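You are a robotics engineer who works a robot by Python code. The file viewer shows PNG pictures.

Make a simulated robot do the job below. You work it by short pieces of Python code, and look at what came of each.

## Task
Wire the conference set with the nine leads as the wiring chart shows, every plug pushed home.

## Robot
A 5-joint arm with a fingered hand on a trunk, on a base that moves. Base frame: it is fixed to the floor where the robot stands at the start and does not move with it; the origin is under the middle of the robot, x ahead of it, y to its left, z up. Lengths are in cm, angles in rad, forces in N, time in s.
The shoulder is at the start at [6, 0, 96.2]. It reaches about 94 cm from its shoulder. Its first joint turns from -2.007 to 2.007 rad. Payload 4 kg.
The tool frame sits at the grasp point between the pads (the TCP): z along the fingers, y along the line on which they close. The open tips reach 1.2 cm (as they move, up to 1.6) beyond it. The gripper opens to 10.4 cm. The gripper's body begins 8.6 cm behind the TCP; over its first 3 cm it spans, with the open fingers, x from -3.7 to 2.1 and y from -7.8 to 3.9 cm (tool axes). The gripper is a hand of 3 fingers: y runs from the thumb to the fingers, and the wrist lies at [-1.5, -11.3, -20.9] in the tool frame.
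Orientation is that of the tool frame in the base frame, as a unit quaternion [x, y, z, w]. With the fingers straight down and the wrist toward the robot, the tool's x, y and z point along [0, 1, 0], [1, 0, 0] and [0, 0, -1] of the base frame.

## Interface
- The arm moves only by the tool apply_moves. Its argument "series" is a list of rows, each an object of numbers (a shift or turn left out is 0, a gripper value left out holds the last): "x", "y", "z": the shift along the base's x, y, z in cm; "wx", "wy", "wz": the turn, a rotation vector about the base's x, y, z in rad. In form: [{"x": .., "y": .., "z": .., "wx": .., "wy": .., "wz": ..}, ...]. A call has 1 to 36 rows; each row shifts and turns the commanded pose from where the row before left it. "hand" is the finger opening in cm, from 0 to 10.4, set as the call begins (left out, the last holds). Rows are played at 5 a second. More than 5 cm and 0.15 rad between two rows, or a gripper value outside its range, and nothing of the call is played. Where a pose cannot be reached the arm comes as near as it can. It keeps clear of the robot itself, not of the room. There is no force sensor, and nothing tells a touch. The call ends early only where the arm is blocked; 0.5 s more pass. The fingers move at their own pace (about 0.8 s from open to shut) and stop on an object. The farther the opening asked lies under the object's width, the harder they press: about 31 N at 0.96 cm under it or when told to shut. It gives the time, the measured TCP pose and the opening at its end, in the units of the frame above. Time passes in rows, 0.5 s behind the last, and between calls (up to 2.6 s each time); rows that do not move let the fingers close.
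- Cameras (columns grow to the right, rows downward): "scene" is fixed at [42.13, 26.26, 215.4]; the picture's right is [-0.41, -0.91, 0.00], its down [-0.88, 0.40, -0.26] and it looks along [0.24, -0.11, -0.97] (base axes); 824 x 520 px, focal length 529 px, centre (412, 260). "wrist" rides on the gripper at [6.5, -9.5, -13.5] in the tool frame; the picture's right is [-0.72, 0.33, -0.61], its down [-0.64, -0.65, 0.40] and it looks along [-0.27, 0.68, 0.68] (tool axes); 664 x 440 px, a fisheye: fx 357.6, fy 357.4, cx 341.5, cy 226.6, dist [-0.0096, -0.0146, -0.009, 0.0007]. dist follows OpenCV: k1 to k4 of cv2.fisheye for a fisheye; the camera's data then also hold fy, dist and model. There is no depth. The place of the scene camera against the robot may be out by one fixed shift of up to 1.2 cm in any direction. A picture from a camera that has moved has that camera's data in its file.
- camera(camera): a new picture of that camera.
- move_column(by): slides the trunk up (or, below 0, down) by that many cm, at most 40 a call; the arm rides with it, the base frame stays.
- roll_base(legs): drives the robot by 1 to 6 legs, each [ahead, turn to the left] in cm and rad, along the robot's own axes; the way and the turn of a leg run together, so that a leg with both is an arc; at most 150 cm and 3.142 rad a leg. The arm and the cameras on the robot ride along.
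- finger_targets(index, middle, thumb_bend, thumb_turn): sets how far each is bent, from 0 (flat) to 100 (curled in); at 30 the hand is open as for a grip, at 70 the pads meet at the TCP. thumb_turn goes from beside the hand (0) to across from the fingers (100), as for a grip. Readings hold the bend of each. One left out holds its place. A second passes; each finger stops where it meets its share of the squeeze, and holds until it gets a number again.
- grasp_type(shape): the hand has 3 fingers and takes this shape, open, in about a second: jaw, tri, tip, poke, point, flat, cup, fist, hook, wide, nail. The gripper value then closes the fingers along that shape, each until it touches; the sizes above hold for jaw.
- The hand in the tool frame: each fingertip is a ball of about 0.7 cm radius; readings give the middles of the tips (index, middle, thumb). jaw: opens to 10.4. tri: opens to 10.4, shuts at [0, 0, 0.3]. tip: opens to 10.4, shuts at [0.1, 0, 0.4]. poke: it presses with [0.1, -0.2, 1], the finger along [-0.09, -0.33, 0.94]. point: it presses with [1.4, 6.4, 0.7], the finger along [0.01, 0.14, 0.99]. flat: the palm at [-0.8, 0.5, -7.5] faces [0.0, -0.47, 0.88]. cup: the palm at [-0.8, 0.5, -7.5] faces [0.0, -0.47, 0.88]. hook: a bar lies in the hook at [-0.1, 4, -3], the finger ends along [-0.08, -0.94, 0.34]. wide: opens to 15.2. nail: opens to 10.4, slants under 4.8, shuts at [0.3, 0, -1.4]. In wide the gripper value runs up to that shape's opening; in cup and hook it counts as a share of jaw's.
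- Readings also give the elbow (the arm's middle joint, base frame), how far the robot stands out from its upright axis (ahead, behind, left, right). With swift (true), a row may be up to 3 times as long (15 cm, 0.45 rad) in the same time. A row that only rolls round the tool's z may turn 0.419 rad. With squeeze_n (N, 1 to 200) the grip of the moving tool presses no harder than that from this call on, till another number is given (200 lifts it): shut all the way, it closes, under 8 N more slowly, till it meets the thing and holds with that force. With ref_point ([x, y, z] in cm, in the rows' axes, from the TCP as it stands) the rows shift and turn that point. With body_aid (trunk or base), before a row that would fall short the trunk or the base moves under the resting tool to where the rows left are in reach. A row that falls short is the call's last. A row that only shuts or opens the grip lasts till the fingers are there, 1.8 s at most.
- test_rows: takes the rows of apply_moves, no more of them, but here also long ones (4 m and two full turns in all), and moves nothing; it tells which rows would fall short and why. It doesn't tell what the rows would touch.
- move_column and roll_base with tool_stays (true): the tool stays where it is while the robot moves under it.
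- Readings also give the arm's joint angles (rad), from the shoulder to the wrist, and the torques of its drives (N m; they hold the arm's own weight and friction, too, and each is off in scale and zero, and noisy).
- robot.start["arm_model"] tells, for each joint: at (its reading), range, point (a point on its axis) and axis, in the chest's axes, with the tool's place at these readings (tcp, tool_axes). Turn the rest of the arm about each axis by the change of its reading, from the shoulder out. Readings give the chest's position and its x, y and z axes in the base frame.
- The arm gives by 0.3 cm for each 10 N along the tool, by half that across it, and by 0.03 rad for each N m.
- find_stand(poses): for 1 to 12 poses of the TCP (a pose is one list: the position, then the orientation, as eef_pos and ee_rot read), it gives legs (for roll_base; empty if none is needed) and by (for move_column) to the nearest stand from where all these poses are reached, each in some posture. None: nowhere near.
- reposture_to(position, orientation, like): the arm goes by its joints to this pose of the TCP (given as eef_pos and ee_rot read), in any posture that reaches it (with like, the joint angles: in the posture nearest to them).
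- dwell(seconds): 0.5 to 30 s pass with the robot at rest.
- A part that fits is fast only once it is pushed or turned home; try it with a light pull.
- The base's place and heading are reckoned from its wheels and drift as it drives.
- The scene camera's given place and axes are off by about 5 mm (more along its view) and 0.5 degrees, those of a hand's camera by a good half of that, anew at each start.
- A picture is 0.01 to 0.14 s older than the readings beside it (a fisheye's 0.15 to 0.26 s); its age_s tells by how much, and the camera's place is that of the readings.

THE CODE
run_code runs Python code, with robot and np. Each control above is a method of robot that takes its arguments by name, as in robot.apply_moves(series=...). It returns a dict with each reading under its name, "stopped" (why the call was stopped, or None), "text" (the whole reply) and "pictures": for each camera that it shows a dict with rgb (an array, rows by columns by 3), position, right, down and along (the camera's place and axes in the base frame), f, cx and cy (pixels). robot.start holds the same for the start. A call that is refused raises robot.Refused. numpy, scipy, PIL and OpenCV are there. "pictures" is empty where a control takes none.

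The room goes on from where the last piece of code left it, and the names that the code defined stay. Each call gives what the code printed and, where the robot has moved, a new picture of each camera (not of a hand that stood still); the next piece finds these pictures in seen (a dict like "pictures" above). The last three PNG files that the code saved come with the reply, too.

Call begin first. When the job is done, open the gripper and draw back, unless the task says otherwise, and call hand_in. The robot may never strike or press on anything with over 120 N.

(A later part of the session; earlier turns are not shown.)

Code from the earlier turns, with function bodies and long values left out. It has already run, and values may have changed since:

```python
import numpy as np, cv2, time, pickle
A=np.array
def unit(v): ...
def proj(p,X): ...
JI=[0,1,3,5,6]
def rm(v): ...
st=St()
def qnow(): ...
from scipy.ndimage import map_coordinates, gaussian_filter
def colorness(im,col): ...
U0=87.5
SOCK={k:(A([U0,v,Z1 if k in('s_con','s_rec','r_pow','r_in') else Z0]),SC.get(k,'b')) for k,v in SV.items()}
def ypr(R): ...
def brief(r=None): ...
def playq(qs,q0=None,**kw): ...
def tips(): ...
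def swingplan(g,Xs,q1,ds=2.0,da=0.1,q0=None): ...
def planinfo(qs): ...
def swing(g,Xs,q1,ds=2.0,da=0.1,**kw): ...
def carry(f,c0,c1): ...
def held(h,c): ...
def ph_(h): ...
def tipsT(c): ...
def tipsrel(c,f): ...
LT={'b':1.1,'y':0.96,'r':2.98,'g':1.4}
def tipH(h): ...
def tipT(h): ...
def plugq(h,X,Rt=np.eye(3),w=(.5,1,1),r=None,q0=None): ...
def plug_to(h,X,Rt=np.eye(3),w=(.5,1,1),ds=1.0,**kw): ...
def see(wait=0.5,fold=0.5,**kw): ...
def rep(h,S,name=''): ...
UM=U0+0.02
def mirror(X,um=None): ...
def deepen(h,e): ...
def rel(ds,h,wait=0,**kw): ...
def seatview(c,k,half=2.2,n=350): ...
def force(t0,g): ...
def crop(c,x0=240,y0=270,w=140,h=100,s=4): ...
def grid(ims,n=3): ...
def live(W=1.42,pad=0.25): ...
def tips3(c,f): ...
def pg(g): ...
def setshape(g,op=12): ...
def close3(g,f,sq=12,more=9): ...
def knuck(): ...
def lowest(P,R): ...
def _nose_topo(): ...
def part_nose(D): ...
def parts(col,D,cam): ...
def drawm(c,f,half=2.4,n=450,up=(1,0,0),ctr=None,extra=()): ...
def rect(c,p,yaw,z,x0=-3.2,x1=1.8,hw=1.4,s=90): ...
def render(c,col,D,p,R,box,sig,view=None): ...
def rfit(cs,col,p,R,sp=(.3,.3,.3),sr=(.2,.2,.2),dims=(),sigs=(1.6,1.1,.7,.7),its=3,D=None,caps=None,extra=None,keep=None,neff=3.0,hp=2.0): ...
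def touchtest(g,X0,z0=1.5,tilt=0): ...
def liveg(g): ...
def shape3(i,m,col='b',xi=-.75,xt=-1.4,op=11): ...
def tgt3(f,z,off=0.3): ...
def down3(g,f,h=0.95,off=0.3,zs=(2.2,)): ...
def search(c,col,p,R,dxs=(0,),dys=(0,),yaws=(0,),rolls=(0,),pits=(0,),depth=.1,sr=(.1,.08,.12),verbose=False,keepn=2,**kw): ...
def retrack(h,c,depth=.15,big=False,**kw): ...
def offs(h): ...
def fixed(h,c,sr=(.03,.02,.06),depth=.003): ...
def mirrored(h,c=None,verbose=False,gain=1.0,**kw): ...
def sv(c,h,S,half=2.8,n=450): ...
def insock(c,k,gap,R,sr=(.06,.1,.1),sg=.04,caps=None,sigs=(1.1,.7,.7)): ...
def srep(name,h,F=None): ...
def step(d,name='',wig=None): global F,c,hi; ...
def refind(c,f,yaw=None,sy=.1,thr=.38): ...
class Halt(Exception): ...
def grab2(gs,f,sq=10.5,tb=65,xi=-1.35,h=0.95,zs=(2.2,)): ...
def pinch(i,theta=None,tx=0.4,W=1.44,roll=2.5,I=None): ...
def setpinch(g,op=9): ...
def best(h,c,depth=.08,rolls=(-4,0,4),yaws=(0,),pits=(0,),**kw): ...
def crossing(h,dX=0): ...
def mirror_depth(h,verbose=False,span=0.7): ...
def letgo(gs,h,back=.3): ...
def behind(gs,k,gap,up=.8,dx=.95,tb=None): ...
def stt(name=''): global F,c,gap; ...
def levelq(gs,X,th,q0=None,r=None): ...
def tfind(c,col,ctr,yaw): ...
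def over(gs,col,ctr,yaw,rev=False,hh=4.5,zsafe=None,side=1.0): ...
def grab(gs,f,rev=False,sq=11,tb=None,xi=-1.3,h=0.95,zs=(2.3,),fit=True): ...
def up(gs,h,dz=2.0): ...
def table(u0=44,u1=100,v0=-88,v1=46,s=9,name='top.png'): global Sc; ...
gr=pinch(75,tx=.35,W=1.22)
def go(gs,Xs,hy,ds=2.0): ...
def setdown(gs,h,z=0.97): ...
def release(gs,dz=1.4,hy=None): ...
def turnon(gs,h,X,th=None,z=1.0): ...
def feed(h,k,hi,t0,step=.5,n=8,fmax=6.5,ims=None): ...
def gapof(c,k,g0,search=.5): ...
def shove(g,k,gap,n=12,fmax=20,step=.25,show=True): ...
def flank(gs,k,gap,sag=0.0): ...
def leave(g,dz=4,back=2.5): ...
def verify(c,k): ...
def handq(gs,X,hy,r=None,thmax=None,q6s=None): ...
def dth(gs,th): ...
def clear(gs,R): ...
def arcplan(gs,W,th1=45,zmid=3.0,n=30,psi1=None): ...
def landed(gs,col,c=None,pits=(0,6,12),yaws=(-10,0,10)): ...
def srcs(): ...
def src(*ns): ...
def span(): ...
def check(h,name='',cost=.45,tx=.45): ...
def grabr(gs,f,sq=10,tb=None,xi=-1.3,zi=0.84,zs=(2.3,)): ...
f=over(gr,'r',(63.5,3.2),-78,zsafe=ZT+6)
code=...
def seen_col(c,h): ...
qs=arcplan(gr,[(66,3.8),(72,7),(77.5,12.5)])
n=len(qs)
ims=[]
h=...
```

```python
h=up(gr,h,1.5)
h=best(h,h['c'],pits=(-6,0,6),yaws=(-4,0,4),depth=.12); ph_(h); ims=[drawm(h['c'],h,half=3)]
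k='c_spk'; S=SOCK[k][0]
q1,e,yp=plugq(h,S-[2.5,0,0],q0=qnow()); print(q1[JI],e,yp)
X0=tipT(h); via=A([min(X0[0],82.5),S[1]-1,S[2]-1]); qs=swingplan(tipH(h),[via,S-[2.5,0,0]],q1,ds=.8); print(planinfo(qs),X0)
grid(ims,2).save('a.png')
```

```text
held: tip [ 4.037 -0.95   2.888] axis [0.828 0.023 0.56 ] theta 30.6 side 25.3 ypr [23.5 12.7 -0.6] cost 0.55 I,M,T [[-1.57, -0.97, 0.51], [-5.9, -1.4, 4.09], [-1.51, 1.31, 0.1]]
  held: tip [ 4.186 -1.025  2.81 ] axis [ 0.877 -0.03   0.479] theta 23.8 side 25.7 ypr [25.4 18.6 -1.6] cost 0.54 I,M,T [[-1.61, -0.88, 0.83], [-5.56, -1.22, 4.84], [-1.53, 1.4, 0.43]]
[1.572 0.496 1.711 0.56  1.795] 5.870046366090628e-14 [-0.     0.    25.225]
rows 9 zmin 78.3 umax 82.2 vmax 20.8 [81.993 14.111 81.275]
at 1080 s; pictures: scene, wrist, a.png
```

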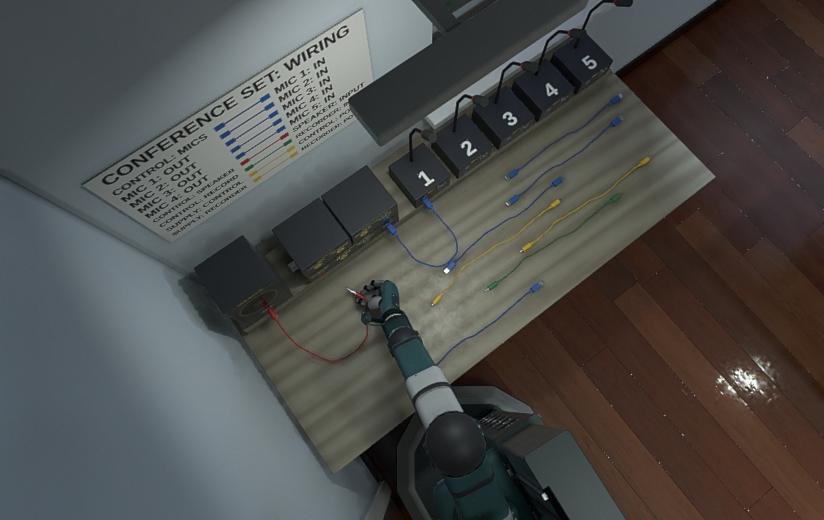

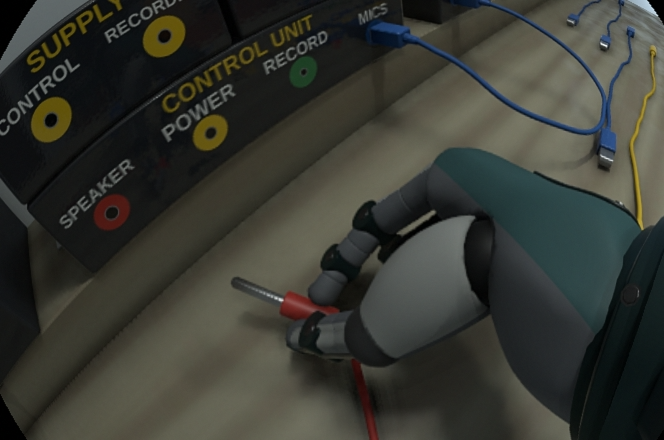

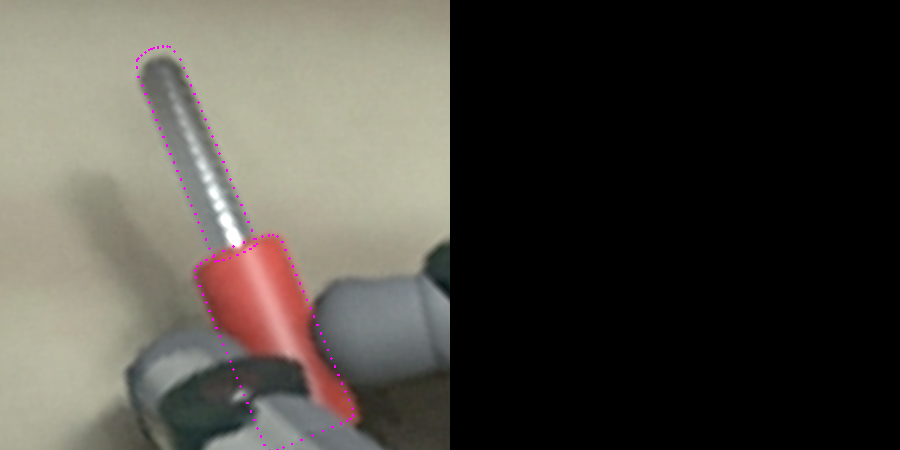

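```python
code='''
def tipfit(h,c,delta=.2,sd=.06,pits=(-12,-6,0,6,12),verbose=False,keepn=2,ex2=None,**kw):
    """fit of a held plug whose axis passes delta under the middle of the pinch"""
    p,R=carry(h,h['c'],c); T=tipsT(c)[[0,2]]; M=T.mean(0); y=unit(T[0]-T[1]); col=h['col']; w=unit(M-c['position'])
    def off(p_,R_): return (M-p_)@unit(np.cross(y,R_[:,0]))
    ex=lambda p_,R_:[(off(p_,R_)-delta)/sd]+(list(ex2(p_,R_)) if ex2 else []); out=[]
    t=(M-p)@R[:,0]; B=p+R[:,0]*t; n=unit(np.cross(y,R[:,0])); B=B+w*(off(p,R)-delta)/(w@n); l=unit(np.cross(R[:,0],-w))
    for pt in pits:
        R1=rm(l*np.radians(pt))@R; p1=B-R1[:,0]*t
        try: out.append(rfit([c],col,p1,R1,sr=(.02,.02,.02),sigs=(1.6,1.1,.7),its=3,extra=ex,**kw)); out[-1]['pt']=pt
        except Exception as e: pass
    if verbose:
        for o in out: print('   start',o['pt'],'ypr',np.round(ypr(o['R']),1),'cost %.3f'%o['med'],'delta %.2f'%off(o['p'],o['R']))
    out.sort(key=lambda h:h['med']); hs=[held(rfit([c],col,o['p'],o['R'],sr=(.05,.06,.06),sigs=(.7,.7),extra=ex,**kw),c) for o in out[:keepn]]
    g=min(hs,key=lambda h:h['med']); g['tx']=h.get('tx',0); g['delta']=off(g['p'],g['R']); return g
'''
open('lib61.py','w').write(code); exec(code)
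g=tipfit(h,h['c'],pits=(-30,-24,-18,-12,-6,0),verbose=True); ph_(g)
cL=st.log[-2]; hl=landed(gr,'r',cL); g2=tipfit(hl,cL,verbose=True); ph_(g2)
grid([drawm(g['c'],g,half=3,n=600),drawm(cL,g2,half=3,n=600)],2).save('a.png')
```

```text
start -30 ypr [17.8 -7.  -0.8] cost 0.633 delta 0.18
   start -24 ypr [19.9  0.9 -0.7] cost 0.605 delta 0.19
   start -18 ypr [22.4  9.  -0.9] cost 0.592 delta 0.18
   start -12 ypr [23.2 11.  -1. ] cost 0.560 delta 0.22
   start -6 ypr [23.6 11.9 -1.1] cost 0.553 delta 0.26
   start 0 ypr [24.8 16.3 -1.4] cost 0.555 delta 0.32
  held: tip [ 4.203 -1.118  2.6  ] axis [ 0.857 -0.004  0.515] theta 26.9 side 25.3 ypr [24.3 16.  -1.3] cost 0.54 I,M,T [[-1.54, -1.0, 0.41], [-5.66, -1.41, 4.23], [-1.47, 1.28, 0.01]]
  held: tip [ 3.92  -0.651  3.016] axis [0.78  0.142 0.609] theta 38.1 side 22.0 ypr [17.6  7.4  0.3] cost 0.54 I,M,T [[-1.5, -1.18, 0.32], [-6.08, -2.06, 3.48], [-1.65, 1.15, 0.03]]
   start -12 ypr [16.8 -0.7  0.4] cost 0.524 delta 0.13
   start -6 ypr [18.6  6.   0.2] cost 0.496 delta 0.15
   start 0 ypr [18.8  6.8  0.1] cost 0.490 delta 0.23
   start 6 ypr [19.5  9.6 -0.1] cost 0.500 delta 0.23
   start 12 ypr [19.7 10.7 -0.2] cost 0.507 delta 0.26
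  held: tip [ 3.902 -0.599  3.125] axis [0.772 0.123 0.624] theta 38.4 side 22.8 ypr [18.9  6.7  0.1] cost 0.49 I,M,T [[-1.59, -1.06, 0.37], [-6.23, -1.83, 3.47], [-1.69, 1.28, 0.08]]
at 1080 s; pictures: a.png
```

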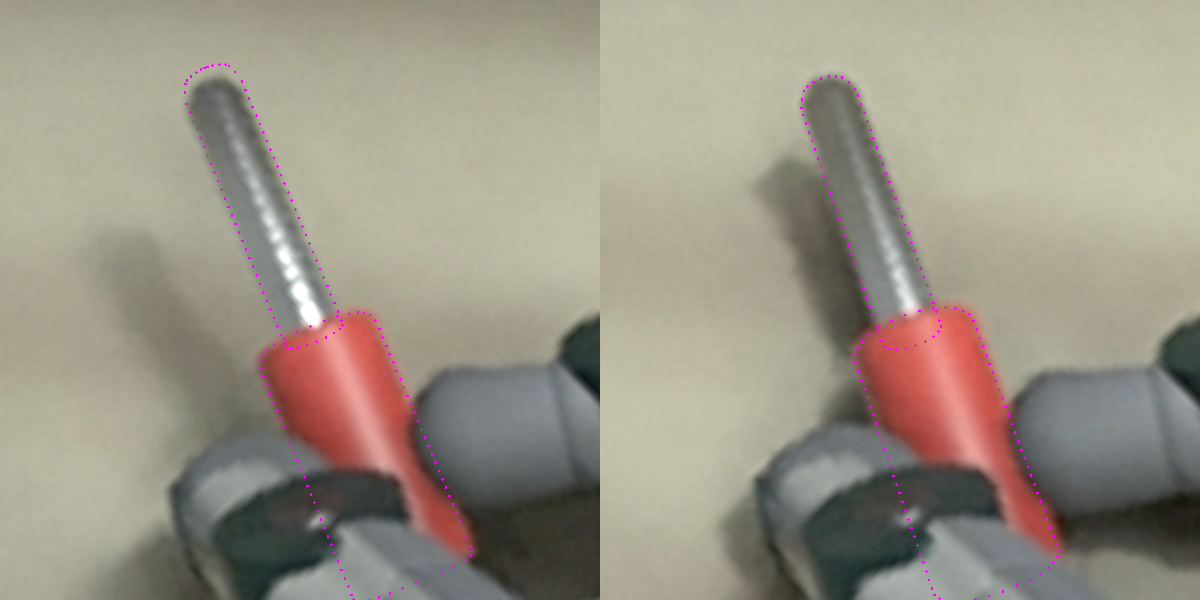

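```python
h=g2
q1,e,yp=plugq(h,S-[2.5,0,0],q0=qnow()); print(q1[JI],e,yp)
via=A([82.7,S[1]-1,S[2]-1]); swing(tipH(h),[via,S-[2.5,0,0]],q1,ds=.8); c=see()
h=tipfit(h,c,verbose=True); ph_(h); rep(h,S); grid([sv(c,h,S,half=4,n=600),crop(c,170,200,200,200,3)],2).save('a.png')
```

```text
[1.572 0.449 1.912 0.166 1.782] 3.776586443654626e-14 [-0.     0.    23.751]
   start -12 ypr [ 3.3 -7.7 23.9] cost 0.582 delta 0.06
   start -6 ypr [ 2.6 -1.3 23.7] cost 0.562 delta 0.12
   start 0 ypr [ 1.9  5.4 23.5] cost 0.539 delta 0.25
   start 6 ypr [ 1.7  7.5 23.3] cost 0.527 delta 0.28
   start 12 ypr [ 1.1 10.3 23.2] cost 0.509 delta 0.21
  held: tip [ 4.184 -1.099  2.608] axis [0.855 0.005 0.518] theta 27.4 side 25.2 ypr [ 1.3 10.1 23.2] cost 0.51 I,M,T [[-1.52, -1.02, 0.4], [-5.66, -1.44, 4.2], [-1.47, 1.26, 0.0]]
 tip-socket [-2.67  0.03  0.85] ypr [ 1.3 10.1 23.2] tipH [ 4.18 -1.1   2.61] cost 0.51 tq [  0.79 -10.55  -4.76  -1.09] rings 5
at 1083 s; pictures: scene, wrist, a.png
```

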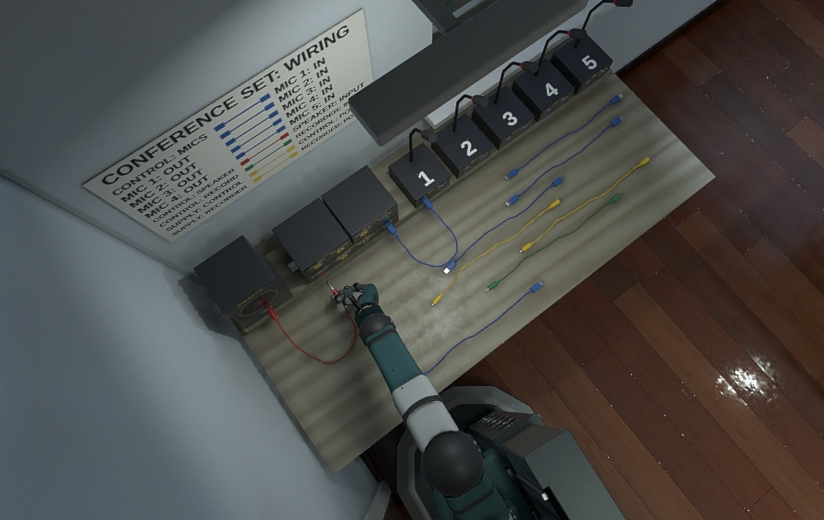

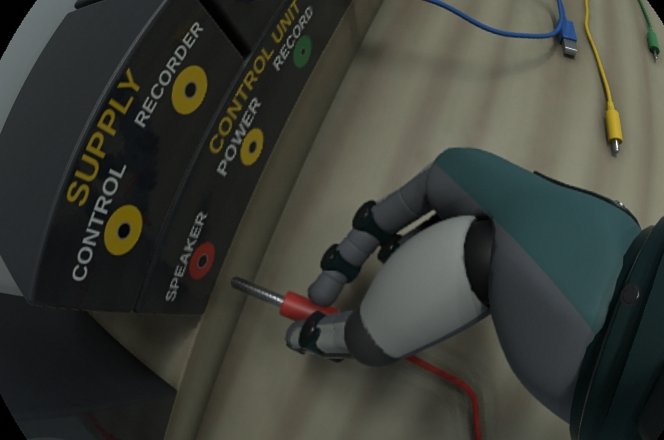

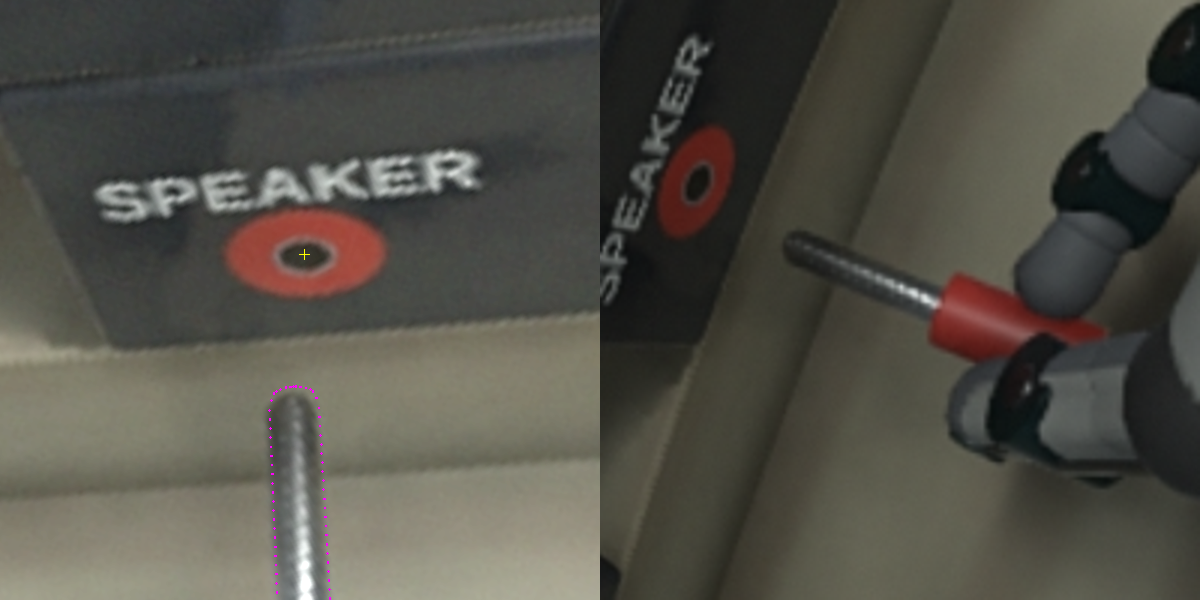

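```python
src('mirror','mirror_depth','deepen','parts','render','part_rev','capmask','thumbcaps','vview')
```

```text
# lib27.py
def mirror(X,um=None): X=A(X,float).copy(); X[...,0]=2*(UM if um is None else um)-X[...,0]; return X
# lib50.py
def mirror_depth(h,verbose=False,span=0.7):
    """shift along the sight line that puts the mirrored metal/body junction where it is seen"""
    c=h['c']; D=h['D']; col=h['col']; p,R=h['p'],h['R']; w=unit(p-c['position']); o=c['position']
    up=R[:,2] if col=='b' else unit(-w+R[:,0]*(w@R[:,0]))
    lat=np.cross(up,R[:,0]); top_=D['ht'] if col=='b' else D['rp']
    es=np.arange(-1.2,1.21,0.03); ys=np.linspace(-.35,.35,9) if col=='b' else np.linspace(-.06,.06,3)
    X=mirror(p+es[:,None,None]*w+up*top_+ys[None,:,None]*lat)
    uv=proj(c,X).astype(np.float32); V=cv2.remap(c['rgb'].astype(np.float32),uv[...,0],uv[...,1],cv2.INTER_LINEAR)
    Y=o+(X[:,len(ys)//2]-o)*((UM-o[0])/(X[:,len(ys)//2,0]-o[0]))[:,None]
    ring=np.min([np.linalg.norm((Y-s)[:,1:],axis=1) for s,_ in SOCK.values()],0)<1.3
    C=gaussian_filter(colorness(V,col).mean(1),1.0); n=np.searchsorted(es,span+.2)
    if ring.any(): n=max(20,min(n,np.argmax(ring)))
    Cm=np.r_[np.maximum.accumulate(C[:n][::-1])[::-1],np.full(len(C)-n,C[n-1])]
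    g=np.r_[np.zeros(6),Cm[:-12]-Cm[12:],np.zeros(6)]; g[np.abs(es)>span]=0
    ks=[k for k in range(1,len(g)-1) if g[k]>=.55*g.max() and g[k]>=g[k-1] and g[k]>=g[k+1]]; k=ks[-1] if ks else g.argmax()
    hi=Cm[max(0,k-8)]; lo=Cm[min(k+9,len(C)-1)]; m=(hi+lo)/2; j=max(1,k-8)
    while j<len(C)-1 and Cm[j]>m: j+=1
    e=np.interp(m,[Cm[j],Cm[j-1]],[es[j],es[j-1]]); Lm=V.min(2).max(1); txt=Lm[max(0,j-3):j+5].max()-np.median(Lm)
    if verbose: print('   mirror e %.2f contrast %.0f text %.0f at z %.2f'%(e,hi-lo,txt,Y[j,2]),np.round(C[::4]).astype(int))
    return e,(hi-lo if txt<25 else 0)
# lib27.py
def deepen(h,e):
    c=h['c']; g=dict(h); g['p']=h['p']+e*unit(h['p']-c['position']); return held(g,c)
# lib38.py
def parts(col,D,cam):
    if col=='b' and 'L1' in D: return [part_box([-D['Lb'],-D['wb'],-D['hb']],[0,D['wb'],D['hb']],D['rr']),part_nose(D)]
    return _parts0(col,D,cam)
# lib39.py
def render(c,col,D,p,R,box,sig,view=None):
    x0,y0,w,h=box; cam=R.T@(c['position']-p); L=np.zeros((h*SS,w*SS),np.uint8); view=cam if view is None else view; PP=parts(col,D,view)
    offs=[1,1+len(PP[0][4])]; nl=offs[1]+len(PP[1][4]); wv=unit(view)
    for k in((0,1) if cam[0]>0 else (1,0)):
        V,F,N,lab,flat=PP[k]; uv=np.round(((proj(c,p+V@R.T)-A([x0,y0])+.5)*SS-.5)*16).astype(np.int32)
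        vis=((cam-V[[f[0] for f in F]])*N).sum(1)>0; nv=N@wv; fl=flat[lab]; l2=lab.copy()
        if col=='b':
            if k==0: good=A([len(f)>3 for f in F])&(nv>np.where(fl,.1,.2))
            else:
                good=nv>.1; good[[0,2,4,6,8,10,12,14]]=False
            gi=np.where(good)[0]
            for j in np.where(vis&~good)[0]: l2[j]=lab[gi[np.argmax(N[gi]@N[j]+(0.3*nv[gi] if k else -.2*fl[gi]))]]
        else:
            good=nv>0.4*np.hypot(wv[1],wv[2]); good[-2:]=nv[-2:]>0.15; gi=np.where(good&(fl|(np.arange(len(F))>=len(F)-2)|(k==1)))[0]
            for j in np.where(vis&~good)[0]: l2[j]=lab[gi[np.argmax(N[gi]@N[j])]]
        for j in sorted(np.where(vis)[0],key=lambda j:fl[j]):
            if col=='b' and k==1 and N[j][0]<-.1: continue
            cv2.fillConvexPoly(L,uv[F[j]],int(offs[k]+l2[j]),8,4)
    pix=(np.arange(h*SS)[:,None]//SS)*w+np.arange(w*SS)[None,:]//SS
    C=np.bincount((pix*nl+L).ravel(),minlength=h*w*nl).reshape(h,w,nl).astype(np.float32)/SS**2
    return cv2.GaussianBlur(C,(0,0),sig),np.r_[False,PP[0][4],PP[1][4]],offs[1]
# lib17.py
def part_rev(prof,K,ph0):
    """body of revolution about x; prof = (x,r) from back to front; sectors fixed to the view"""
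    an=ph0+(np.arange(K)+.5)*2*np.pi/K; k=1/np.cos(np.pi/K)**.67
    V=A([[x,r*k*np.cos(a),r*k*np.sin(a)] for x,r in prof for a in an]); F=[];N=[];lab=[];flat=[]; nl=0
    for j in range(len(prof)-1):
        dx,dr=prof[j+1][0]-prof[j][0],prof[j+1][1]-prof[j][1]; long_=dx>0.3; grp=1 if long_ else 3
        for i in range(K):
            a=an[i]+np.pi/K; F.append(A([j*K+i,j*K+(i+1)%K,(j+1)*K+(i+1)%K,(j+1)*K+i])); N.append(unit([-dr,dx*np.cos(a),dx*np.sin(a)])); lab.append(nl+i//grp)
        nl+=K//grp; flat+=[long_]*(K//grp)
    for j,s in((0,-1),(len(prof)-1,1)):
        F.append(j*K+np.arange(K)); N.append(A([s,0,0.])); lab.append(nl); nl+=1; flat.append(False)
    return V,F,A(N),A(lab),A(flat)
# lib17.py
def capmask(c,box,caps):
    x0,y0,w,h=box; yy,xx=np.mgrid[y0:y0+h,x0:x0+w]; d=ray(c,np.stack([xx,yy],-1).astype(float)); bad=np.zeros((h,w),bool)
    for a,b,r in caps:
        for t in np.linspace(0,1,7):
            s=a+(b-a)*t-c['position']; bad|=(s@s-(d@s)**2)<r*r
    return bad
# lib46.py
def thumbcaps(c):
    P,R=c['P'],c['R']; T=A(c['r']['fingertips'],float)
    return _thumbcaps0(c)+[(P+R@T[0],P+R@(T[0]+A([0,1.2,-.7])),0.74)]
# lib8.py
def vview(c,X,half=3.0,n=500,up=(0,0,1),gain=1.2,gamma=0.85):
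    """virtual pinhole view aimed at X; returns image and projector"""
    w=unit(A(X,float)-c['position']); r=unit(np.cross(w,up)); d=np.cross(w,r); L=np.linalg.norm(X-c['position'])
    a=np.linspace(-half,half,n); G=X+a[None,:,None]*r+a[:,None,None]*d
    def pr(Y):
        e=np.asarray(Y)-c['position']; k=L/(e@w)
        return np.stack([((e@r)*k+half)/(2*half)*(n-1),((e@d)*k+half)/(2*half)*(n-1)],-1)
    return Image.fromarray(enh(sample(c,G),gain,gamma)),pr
at 1083 s; pictures: none, as the robot has not moved
```

```python
code='''
RT={'r':.305,'y':.275,'g':.175}
def tipend(c,h,rng=.45,verbose=False):
    """ray to the seen end of a round plug's pin"""
    col=h['col']; r=RT[col]; C=h['p']+h['R'][:,0]*(LT[col]-r); w=unit(C-c['position']); a=unit(h['R'][:,0]-w*(w@h['R'][:,0])); l=np.cross(w,a)
    s=np.arange(-rng-.2,rng+.3,.01); t=np.linspace(-.6,.6,7)*r
    X=C+(s[:,None,None]+np.sqrt(r*r-t*t)[None,:,None])*a+t[None,:,None]*l
    uv=proj(c,X).astype(np.float32); V=cv2.remap(c['rgb'].astype(np.float32),uv[...,0],uv[...,1],cv2.INTER_CUBIC)
    Xb=C+(s[:,None,None]+r)*a+A([-1,1])[None,:,None]*l*(r+.16); uv=proj(c,Xb).astype(np.float32); B=gaussian_filter(cv2.remap(c['rgb'].astype(np.float32),uv[...,0],uv[...,1],cv2.INTER_LINEAR).mean(1),(6,0))
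    P=gaussian_filter(V.mean(1),(1.5,0)); Dd=np.linalg.norm(P-B,axis=1); g=np.r_[np.zeros(6),np.linalg.norm(P[:-12]-P[12:],axis=1)*(Dd[:-12]>Dd[12:]),np.zeros(6)]; g[np.abs(s)>rng]=0
    ks=[k for k in range(1,len(g)-1) if g[k]>=.45*g.max() and g[k]>=g[k-1] and g[k]>=g[k+1]]; k=ks[-1]
    i0,i1=max(k-8,0),min(k+9,len(s)-1); u=unit(P[i0]-P[i1]); z=(P[i0:i1+1]-P[i1])@u; e=float(np.interp(z[0]/2,np.maximum.accumulate(z[::-1]),s[i0:i1+1][::-1]))
    if verbose: print('   tip end %+.3f contrast %.0f'%(e,z[0]),'view angle %.0f'%np.degrees(np.arccos(w@h['R'][:,0])))
    return unit(C+a*e-c['position']),a,e,z[0]
def tipres(c,h,sd=.012,**kw):
    w,a,e,con=tipend(c,h,**kw); a=unit(a-w*(w@a)); L=LT[h['col']]-RT[h['col']]
    return (lambda p,R:[((p+R[:,0]*L-c['position'])@a)/sd]),con
'''
open('lib62.py','w').write(code); exec(code)
ims=[]
for j in range(-24,0):
    cc=st.log[j]; T=A(cc['r']['fingertips']); G=cc['P']+cc['R']@((T[0]+T[2])/2); sp_=np.linalg.norm(T[0]-T[2])
    if sp_>3 and np.linalg.norm(G[:2]-[63,3.2])<2:
        ff=tfind(cc,'r',(63.5,3.2) if G[0]>62.9 or j>-14 else (62.6,3.1),-78 if j>-14 else -85); print(j,np.round(G,1),ff['p'],'cost %.2f'%ff['med']); tipend(cc,ff,verbose=True)
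print('now'); tipend(c,h,verbose=True); tipend(cL,g2,verbose=True); print(LT)
```

```text
-19 [62.4  3.3 82.9] [62.52   1.794 78.695] cost 0.29
   tip end +0.001 contrast 31 view angle 103
-18 [62.8  3.1 80.7] [62.426  1.822 78.695] cost 0.34
   tip end -0.018 contrast 45 view angle 106
-17 [62.8  3.1 79.3] [62.46   1.859 78.695] cost 0.37
   tip end -0.016 contrast 33 view angle 107
-11 [63.3  3.  82.8] [63.65   1.835 78.695] cost 0.22
   tip end -0.285 contrast 87 view angle 109
-10 [63.8  3.1 80.6] [63.609  1.843 78.695] cost 0.27
   tip end -0.046 contrast 27 view angle 112
-9 [63.9  3.1 79.4] [63.686  1.829 78.695] cost 0.33
   tip end -0.327 contrast 85 view angle 113
-8 [64.   3.3 79.1] [63.676  1.911 78.695] cost 0.34
   tip end -0.332 contrast 100 view angle 113
now
   tip end -0.052 contrast 36 view angle 70
   tip end +0.051 contrast 91 view angle 61
{'b': 1.27, 'y': 0.96, 'r': 3.01, 'g': 1.4}
at 1083 s; pictures: none, as the robot has not moved
```

```python
code='''
def rfitheld(h,c,delta=.2,sd=.06,verbose=False,n=2):
    """round plug in the pinch: photometric fit, pinch depth, and the seen end of the pin"""
    g=tipfit(h,c,delta,sd,pits=(0,),keepn=1)
    for _ in range(n):
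        ex,con=tipres(c,g,verbose=verbose)
        if con<12: print('   weak tip end'); break
        g=tipfit(g,c,delta,sd,pits=(0,),keepn=1,ex2=ex)
    return g
'''
open('lib63.py','w').write(code.replace('\n','\n')+open('lib62.py').read().replace('g[k]>=.45*g.max()','g[k]>=max(12,.25*g.max())').replace('k=ks[-1]','k=ks[-1] if ks else g.argmax()')); exec(open('lib63.py').read())
h=rfitheld(h,c,verbose=True); ph_(h); rep(h,S); print(h['delta'])
plug_to(h,S-[2.0,0,0.8],ds=.5); c=see(); h=rfitheld(h,c,verbose=True); rep(h,S)
plug_to(h,S-[0.8,0,0.8],ds=.4); c=see(); h=rfitheld(h,c,verbose=True); rep(h,S); ph_(h); print(mirror_depth(h,True))
grid([sv(c,h,S,half=4,n=600),drawm(c,h,half=4,n=600)],2).save('a.png')
```

```text
tip end -0.017 contrast 36 view angle 69
   tip end -0.001 contrast 36 view angle 69
  held: tip [ 4.122 -1.044  2.682] axis [0.84  0.021 0.542] theta 29.5 side 25.0 ypr [ 1.5  8.2 23.2] cost 0.51 I,M,T [[-1.51, -1.03, 0.36], [-5.76, -1.49, 4.03], [-1.47, 1.25, -0.04]]
 tip-socket [-2.67  0.04  0.74] ypr [ 1.5  8.2 23.2] tipH [ 4.12 -1.04  2.68] cost 0.51 tq [  0.79 -10.55  -4.76  -1.09] rings 5
0.18105608404824755
   tip end -0.071 contrast 44 view angle 71
   tip end -0.001 contrast 45 view angle 68
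 tip-socket [-1.92  0.   -0.83] ypr [-0.1 -0.1 25.4] tipH [ 4.12 -1.05  2.7 ] cost 0.41 tq [  0.89 -11.55  -4.91  -0.96] rings 5
   tip end +0.139 contrast 20 view angle 71
   tip end -0.201 contrast 30 view angle 75
 tip-socket [-0.77 -0.03 -0.86] ypr [-0.1 -0.2 25.4] tipH [ 4.1  -1.03  2.74] cost 0.39 tq [  0.85 -11.88  -4.92  -0.91] rings 5
  held: tip [ 4.102 -1.031  2.736] axis [0.835 0.021 0.55 ] theta 29.9 side 25.0 ypr [-0.1 -0.2 25.4] cost 0.39 I,M,T [[-1.53, -1.02, 0.39], [-5.81, -1.47, 4.02], [-1.48, 1.26, -0.01]]
   mirror e -0.75 contrast 26 text 1 at z 90.86 [53 54 52 47 35 22 17 16 16 15 14  9  4  0 -2 -3 -2 -1 -2 -3 -3]
(np.float64(-0.7510710229252915), np.float64(26.327539094550183))
at 1086 s; pictures: scene, wrist, a.png
```

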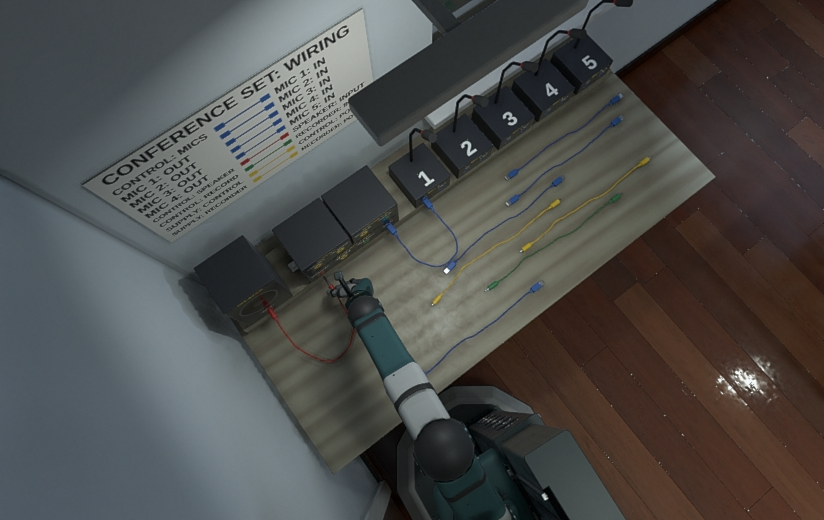

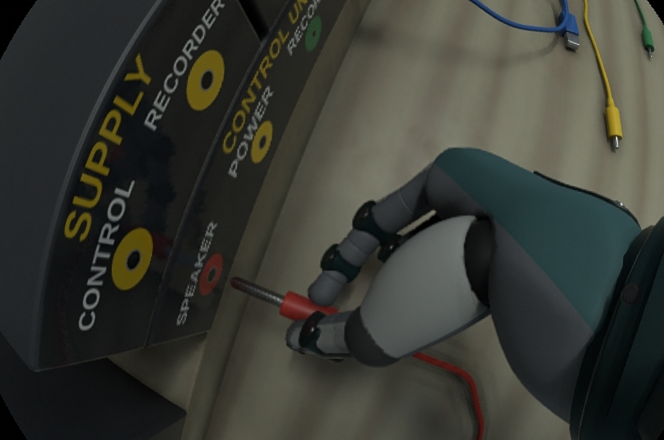

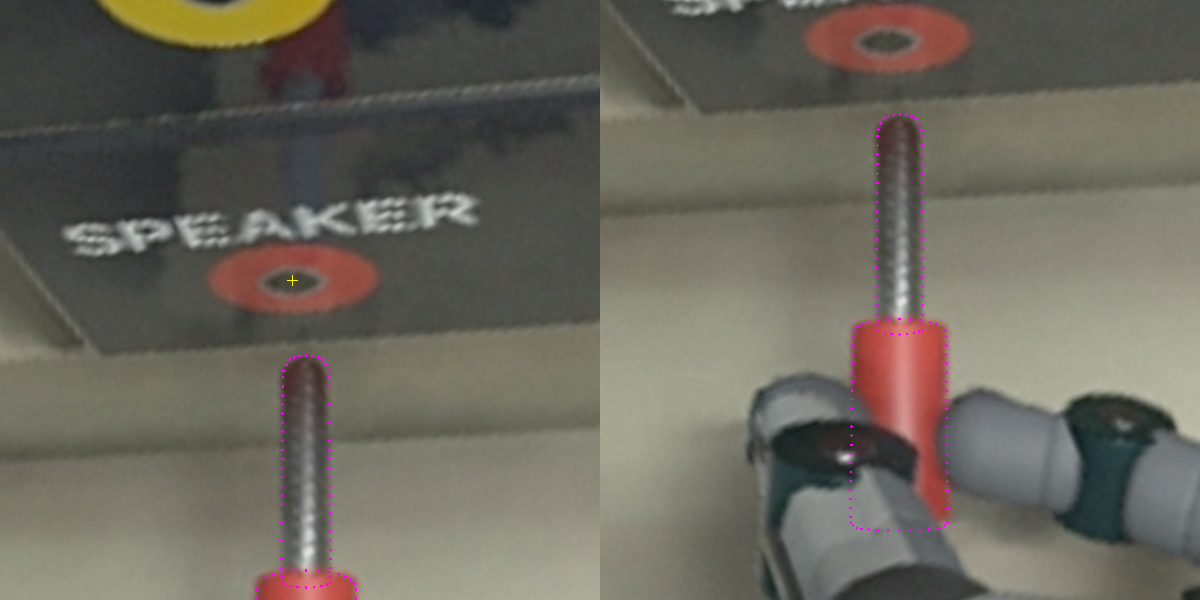

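```python
code='''
def mirror_depth(h,verbose=False,span=0.55,e0=0.1):
    """shift along the sight line that puts the mirrored metal/body junction where it is seen"""
    c=h['c']; D=h['D']; col=h['col']; p,R=h['p'],h['R']; w=unit(p-c['position']); o=c['position']
    up=R[:,2] if col=='b' else unit(-w+R[:,0]*(w@R[:,0]))
    lat=np.cross(up,R[:,0]); top_=D['ht'] if col=='b' else D['rp']
    es=np.arange(-1.2,1.21,0.03); ys=np.linspace(-.35,.35,9) if col=='b' else np.linspace(-.06,.06,3)
    X=mirror(p+es[:,None,None]*w+up*top_+ys[None,:,None]*lat)
    uv=proj(c,X).astype(np.float32); V=cv2.remap(c['rgb'].astype(np.float32),uv[...,0],uv[...,1],cv2.INTER_LINEAR)
    Y=o+(X[:,len(ys)//2]-o)*((UM-o[0])/(X[:,len(ys)//2,0]-o[0]))[:,None]
    ring=np.min([np.linalg.norm((Y-s)[:,1:],axis=1) for s,_ in SOCK.values()],0)<1.4
    j0=np.searchsorted(es,e0)
    if ring[j0]:
        if verbose: print('   mirror: on a ring, z %.2f'%Y[j0,2])
        return 0.,0.
    a=j0
    while a>0 and not ring[a-1]: a-=1
    n=j0
    while n<len(es)-1 and not ring[n+1] and es[n]<e0+span+.2: n+=1
    C0=colorness(V,col).mean(1); C=gaussian_filter(C0[np.clip(np.arange(len(es)),a,n)],1.0); Cm=np.maximum.accumulate(C[::-1])[::-1]
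    g=np.r_[np.zeros(6),Cm[:-12]-Cm[12:],np.zeros(6)]; g[np.abs(es-e0)>span]=0
    ks=[k for k in range(1,len(g)-1) if g[k]>=.55*g.max() and g[k]>=g[k-1] and g[k]>=g[k+1]]; k=ks[-1] if ks else g.argmax()
    hi=Cm[max(0,k-8)]; lo=Cm[min(k+9,len(C)-1)]; m=(hi+lo)/2; j=max(1,k-8)
    while j<len(C)-1 and Cm[j]>m: j+=1
    e=np.interp(m,[Cm[j],Cm[j-1]],[es[j],es[j-1]]); Lm=V.min(2).max(1); txt=Lm[max(0,j-3):j+5].max()-np.median(Lm)
    if verbose: print('   mirror e %.2f contrast %.0f text %.0f at z %.2f'%(e,hi-lo,txt,Y[j,2]),np.round(C[::4]).astype(int))
    return e,(hi-lo if txt<25 else 0)
def rfixed(h,c,tip=True,verbose=False):
    """refit a round plug with the depth of its front kept, pitch from the pin's end"""
    g=fixed(h,c,sr=(.03,.01,.06))
    if tip:
        for _ in range(2):
            ex,con=tipres(c,g,verbose=verbose,rng=.2)
            if con<14: break
            w=unit(g['p']-c['position']); d0=(g['p']-c['position'])@w
            g=held(rfit([c],g['col'],g['p'],g['R'],sr=(.03,.06,.06),sigs=(.7,),extra=lambda p_,R_:[((p_-c['position'])@w-d0)/.003]+ex(p_,R_)),c)
    g['tx']=h.get('tx',0); return g
'''
open('lib64.py','w').write(code); exec(code)
e,con=mirror_depth(h,True); h1=fixed(deepen(h,e),c,sr=(.03,.01,.06)); mirror_depth(h1,True); rep(h1,S)
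h2=rfixed(h1,st.log[-2],verbose=True); ph_(h2); h=fixed(h2,c,sr=(.03,.005,.06)); rep(h,S)
plug_to(h,S-[0.6,0,0],ds=.3); c=see(); h=fixed(h,c,sr=(.03,.005,.06)); rep(h,S); mirror_depth(h,True); tipend(c,h,.2,True)
grid([sv(c,h,S,half=4,n=600),sv(c,h,S,half=1.5,n=600)],2).save('a.png')
```

```text
mirror e 0.17 contrast 16 text 5 at z 90.07 [15 15 15 15 15 15 15 15 15 15 14  9  4  0 -2 -3 -2 -1 -1 -1 -1]
   mirror e -0.01 contrast 16 text 3 at z 90.07 [15 15 15 15 15 15 15 15 15 12  7  2 -2 -3 -3 -2 -1 -2 -2 -2 -2]
 tip-socket [-0.72  0.   -1.01] ypr [-0.   0.  25.4] tipH [ 4.06 -0.96  2.88] cost 0.40 tq [  0.85 -11.88  -4.92  -0.91] rings 5
   tip end +0.022 contrast 45 view angle 69
   tip end -0.002 contrast 45 view angle 70
  held: tip [ 4.095 -0.987  2.84 ] axis [0.845 0.009 0.535] theta 28.5 side 25.2 ypr [-0.2  1.  25.4] cost 0.41 I,M,T [[-1.58, -0.97, 0.58], [-5.79, -1.38, 4.3], [-1.51, 1.32, 0.18]]
 tip-socket [-0.71 -0.01 -0.95] ypr [-0.2  1.  25.4] tipH [ 4.1  -0.98  2.84] cost 0.39 tq [  0.85 -11.88  -4.92  -0.91] rings 5
 tip-socket [-0.62  0.05  0.04] ypr [ 0.1  0.4 25.3] tipH [ 4.11 -0.99  2.83] cost 0.36 tq [  0.76 -11.36  -5.15  -0.92] rings 5
   mirror: on a ring, z 91.07
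   tip end +0.175 contrast 24 view angle 70
at 1087 s; pictures: scene, wrist, a.png
```

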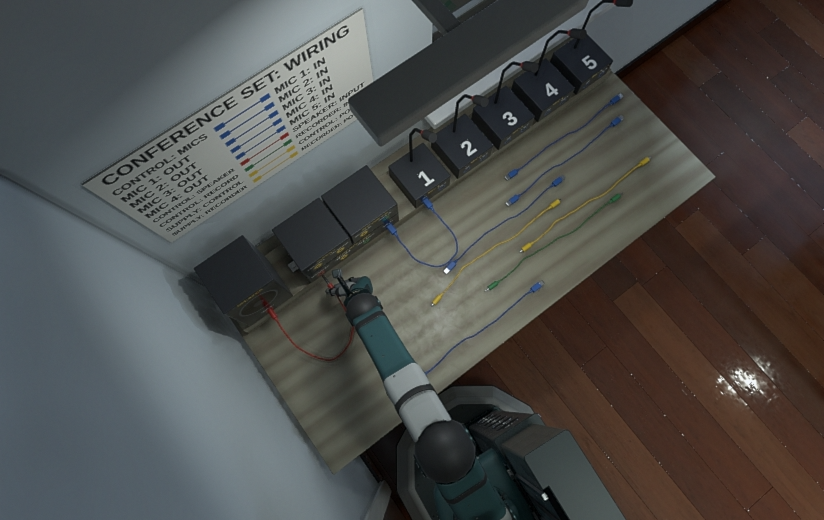

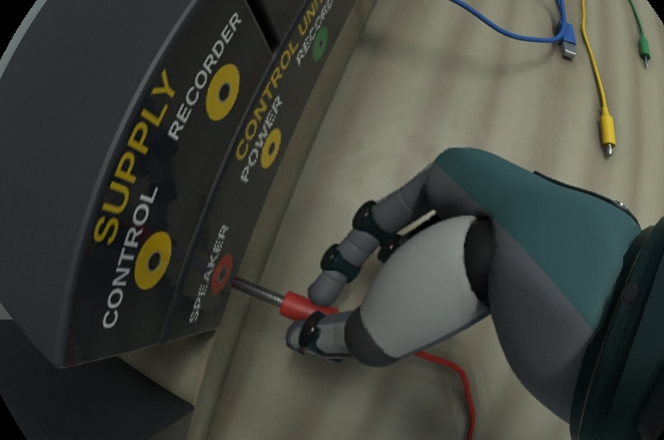

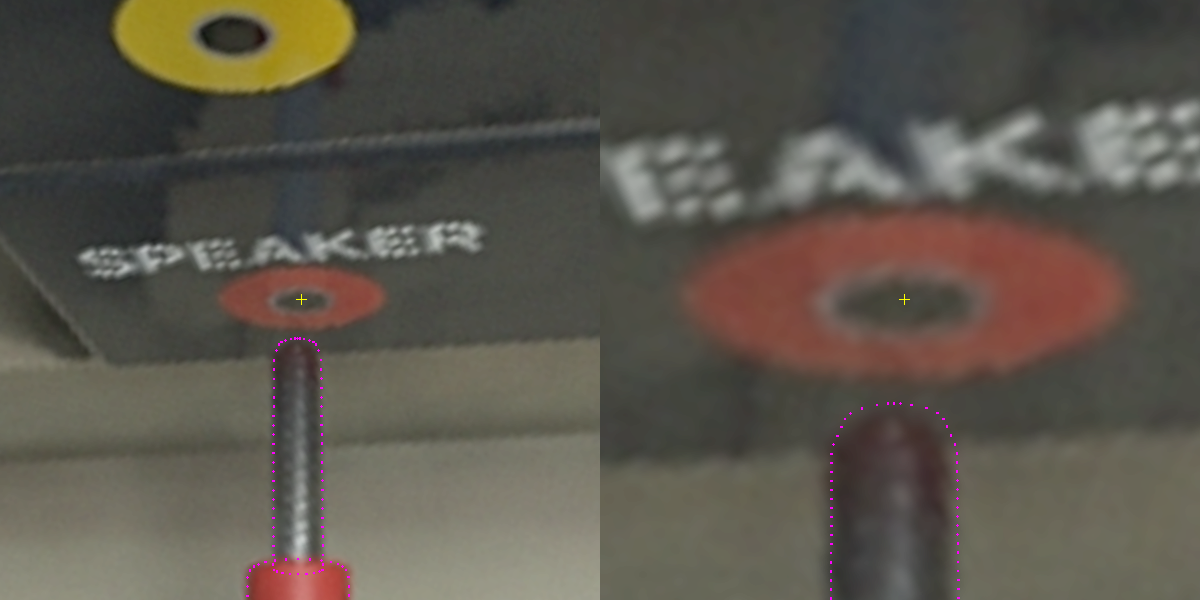

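```python
ims=[]; d=S-tipT(h); rel([[.25,d[1],d[2]]],h); c=see(); t0=tq(); h=fixed(h,c,sr=(.03,.005,.06)); rep(h,S); ims.append(sv(c,h,S,half=2.2,n=400))
for stp in (.35,.3):
    d=S-tipT(h); rel([[stp/2,np.clip(d[1],-.05,.05),np.clip(d[2],-.05,.05)],[stp/2,0,0]],h); c=see(); F=force(t0,tipH(h)); g=fixed(h,c,sr=(.03,.01,.06)); rep(g,S); print('   F',np.round(F,1)); ims.append(sv(c,g,S,half=2.2,n=400))
    h=held(dict(g),c)
hi=insock(c,k,U0-g['p'][0],g['R']); srep('in',hi,F)
grid(ims,3).save('a.png')
```

```text
tip-socket [-0.36  0.01 -0.02] ypr [ 0.2  0.5 25.3] tipH [ 4.11 -0.99  2.83] cost 0.38 tq [  0.87 -11.89  -5.1   -0.89] rings 5
 tip-socket [ 0.02 -0.07  0.1 ] ypr [ 0.1  1.8 25.3] tipH [ 4.15 -1.03  2.79] cost 0.41 tq [  0.73 -11.92  -5.21  -0.9 ] rings 5
   F [0.2 0.2 0. ]
 tip-socket [ 0.32 -0.03  0.04] ypr [ 0.   1.  25.3] tipH [ 4.12 -1.    2.81] cost 0.45 tq [  0.77 -11.93  -5.16  -0.9 ] rings 5
   F [0.1 0.1 0. ]
in gap 2.68 ypr [ 0.1  1.1 25.3] cost 0.43 I,T [[-1.59, -0.95, 0.63], [-1.52, 1.33, 0.22]] [0.1 0.1 0. ]
at 1091 s; pictures: scene, wrist, a.png
```

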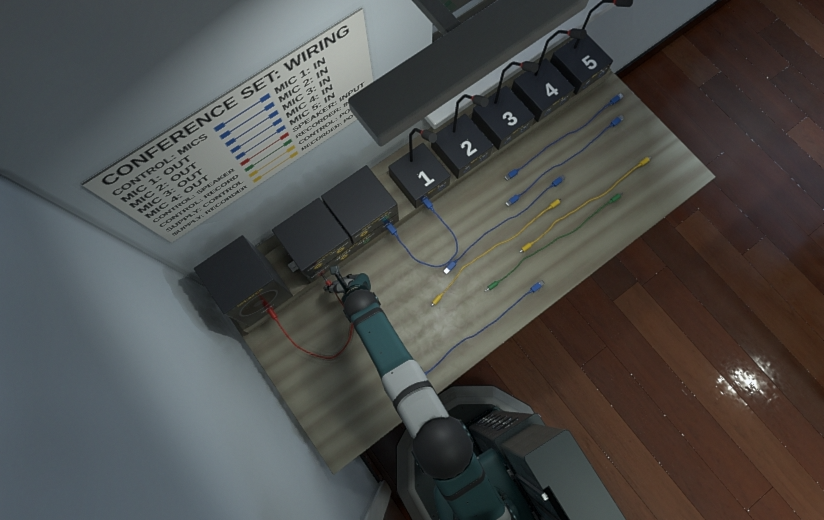

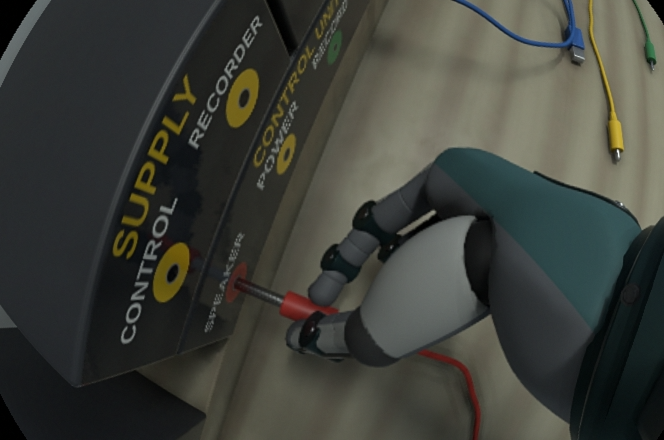

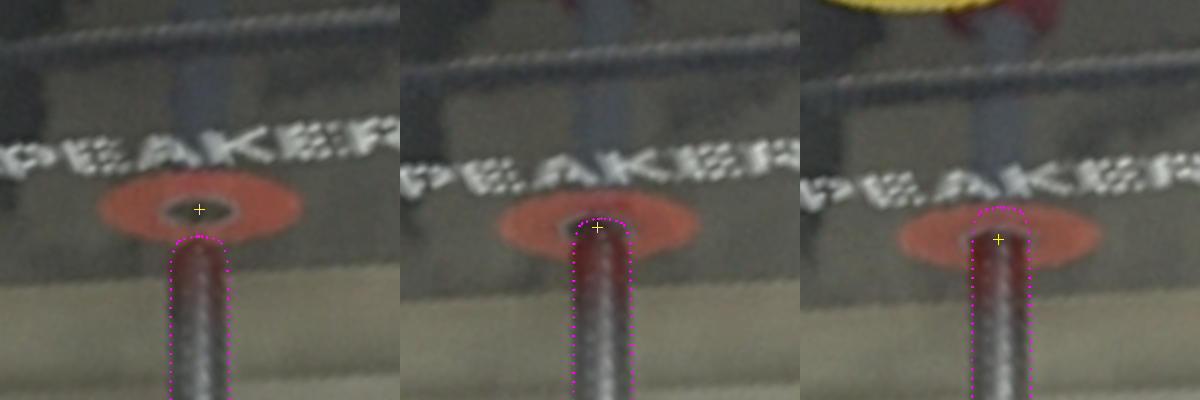

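```python
code='''
def feed(h,k,hi,t0,step=.5,n=8,fmax=6.5,ims=None):
    """straight strokes until the plug stops following"""
    S=SOCK[k][0]
    for j in range(n):
        g0=hi['gap']; s=min(step,g0+.35); rel([[s,0,0]],h); c=see(); F=force(t0,tipH(h))
        hi=min([insock(c,k,g,hi['R']) for g in (g0-.05,max(0,g0-s*.6),max(0,g0-s))],key=lambda x:x['med']); srep('feed',hi,F)
        if ims is not None: ims.append(sv(c,hi,S,half=3,n=400))
        T=A(tipsrel(c,hi))
        if F[0]>fmax or hi['gap']<.08 or T[:,0].max()>-.8 or np.abs(ypr(hi['R'])[:2]).max()>8 or g0-hi['gap']<.45*s: break
    return hi,F
'''
open('lib65.py','w').write(code); exec(code)
ims=[]; hi,F=feed(h,k,hi,t0,ims=ims); grid(ims,3).save('a.png')
```

```text
feed gap 2.20 ypr [-0.1  2.8 25.3] cost 0.43 I,T [[-1.6, -0.93, 0.68], [-1.52, 1.35, 0.28]] [-1.   0.9  0.9]
feed gap 1.87 ypr [-0.8  4.6 25.4] cost 0.46 I,T [[-1.48, -0.92, 0.76], [-1.52, 1.35, 0.36]] [2.7 0.5 0.2]
feed gap 1.79 ypr [-2.   5.7 25.5] cost 0.58 I,T [[-1.01, -0.91, 0.91], [-1.23, 1.41, 0.44]] [ 2.8  1.3 -0.4]
at 1094 s; pictures: scene, wrist, a.png
```

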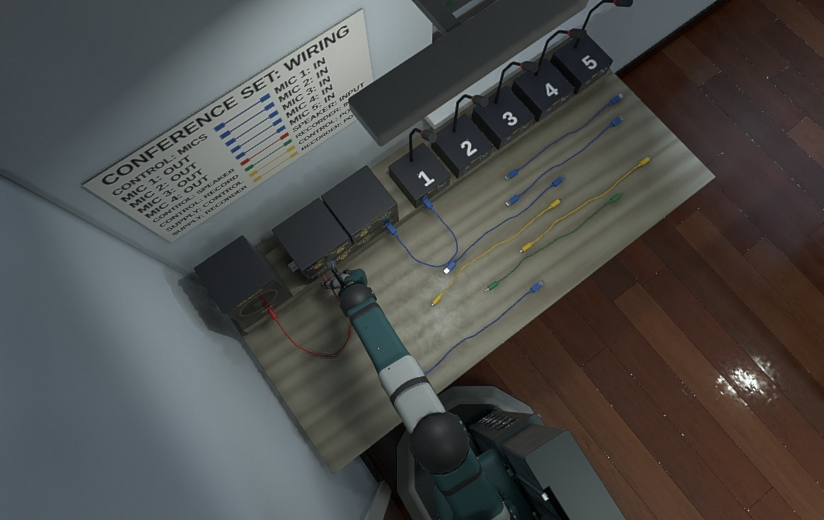

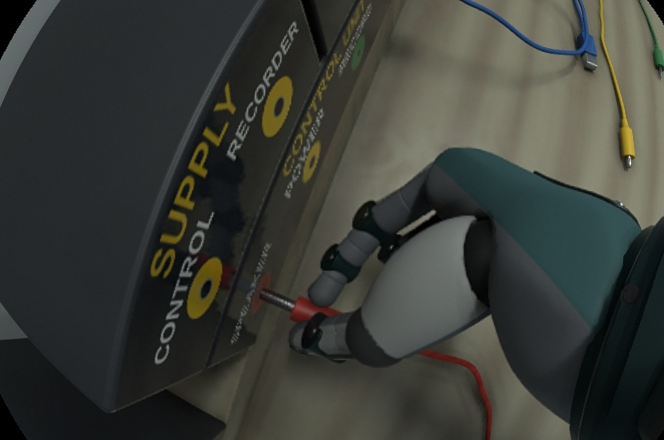

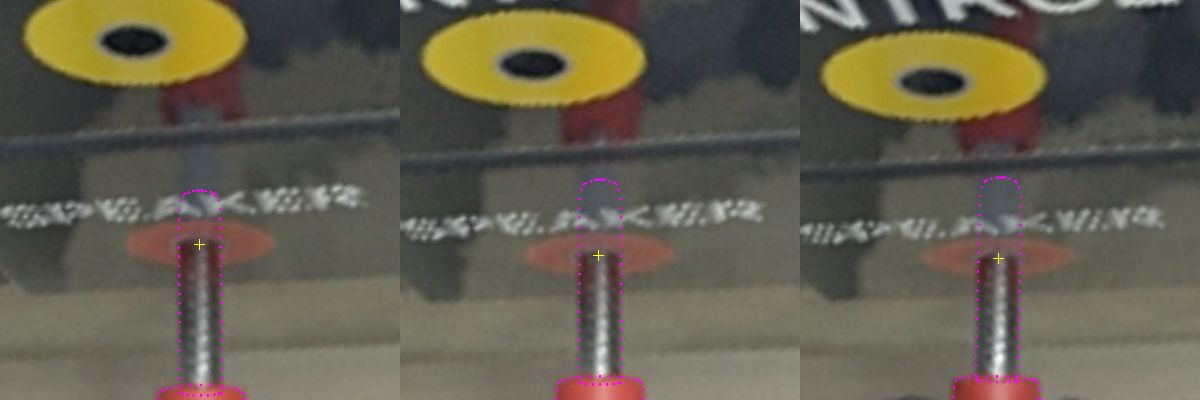

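```python
gb,gap=flank(gr,k,hi['gap']); c=see(); print(gap,np.round(tipsT(c)[[0,2]]-S,2)); grid([seatview(c,k,4.5,500),crop(c,200,210,200,170,3)],2).save('a.png')
```

```text
free gap 1.94 ypr [-0.7  1.7  0. ] cost 0.21 I,T [[-3.73, -1.46, -0.55], [-3.86, 1.51, 1.07]] 
  boot span 1.59
1.925824878921071 [[-5.61 -1.02 -0.24]
 [-5.51  0.48 -0.05]]
at 1105 s; pictures: scene, wrist, a.png
```

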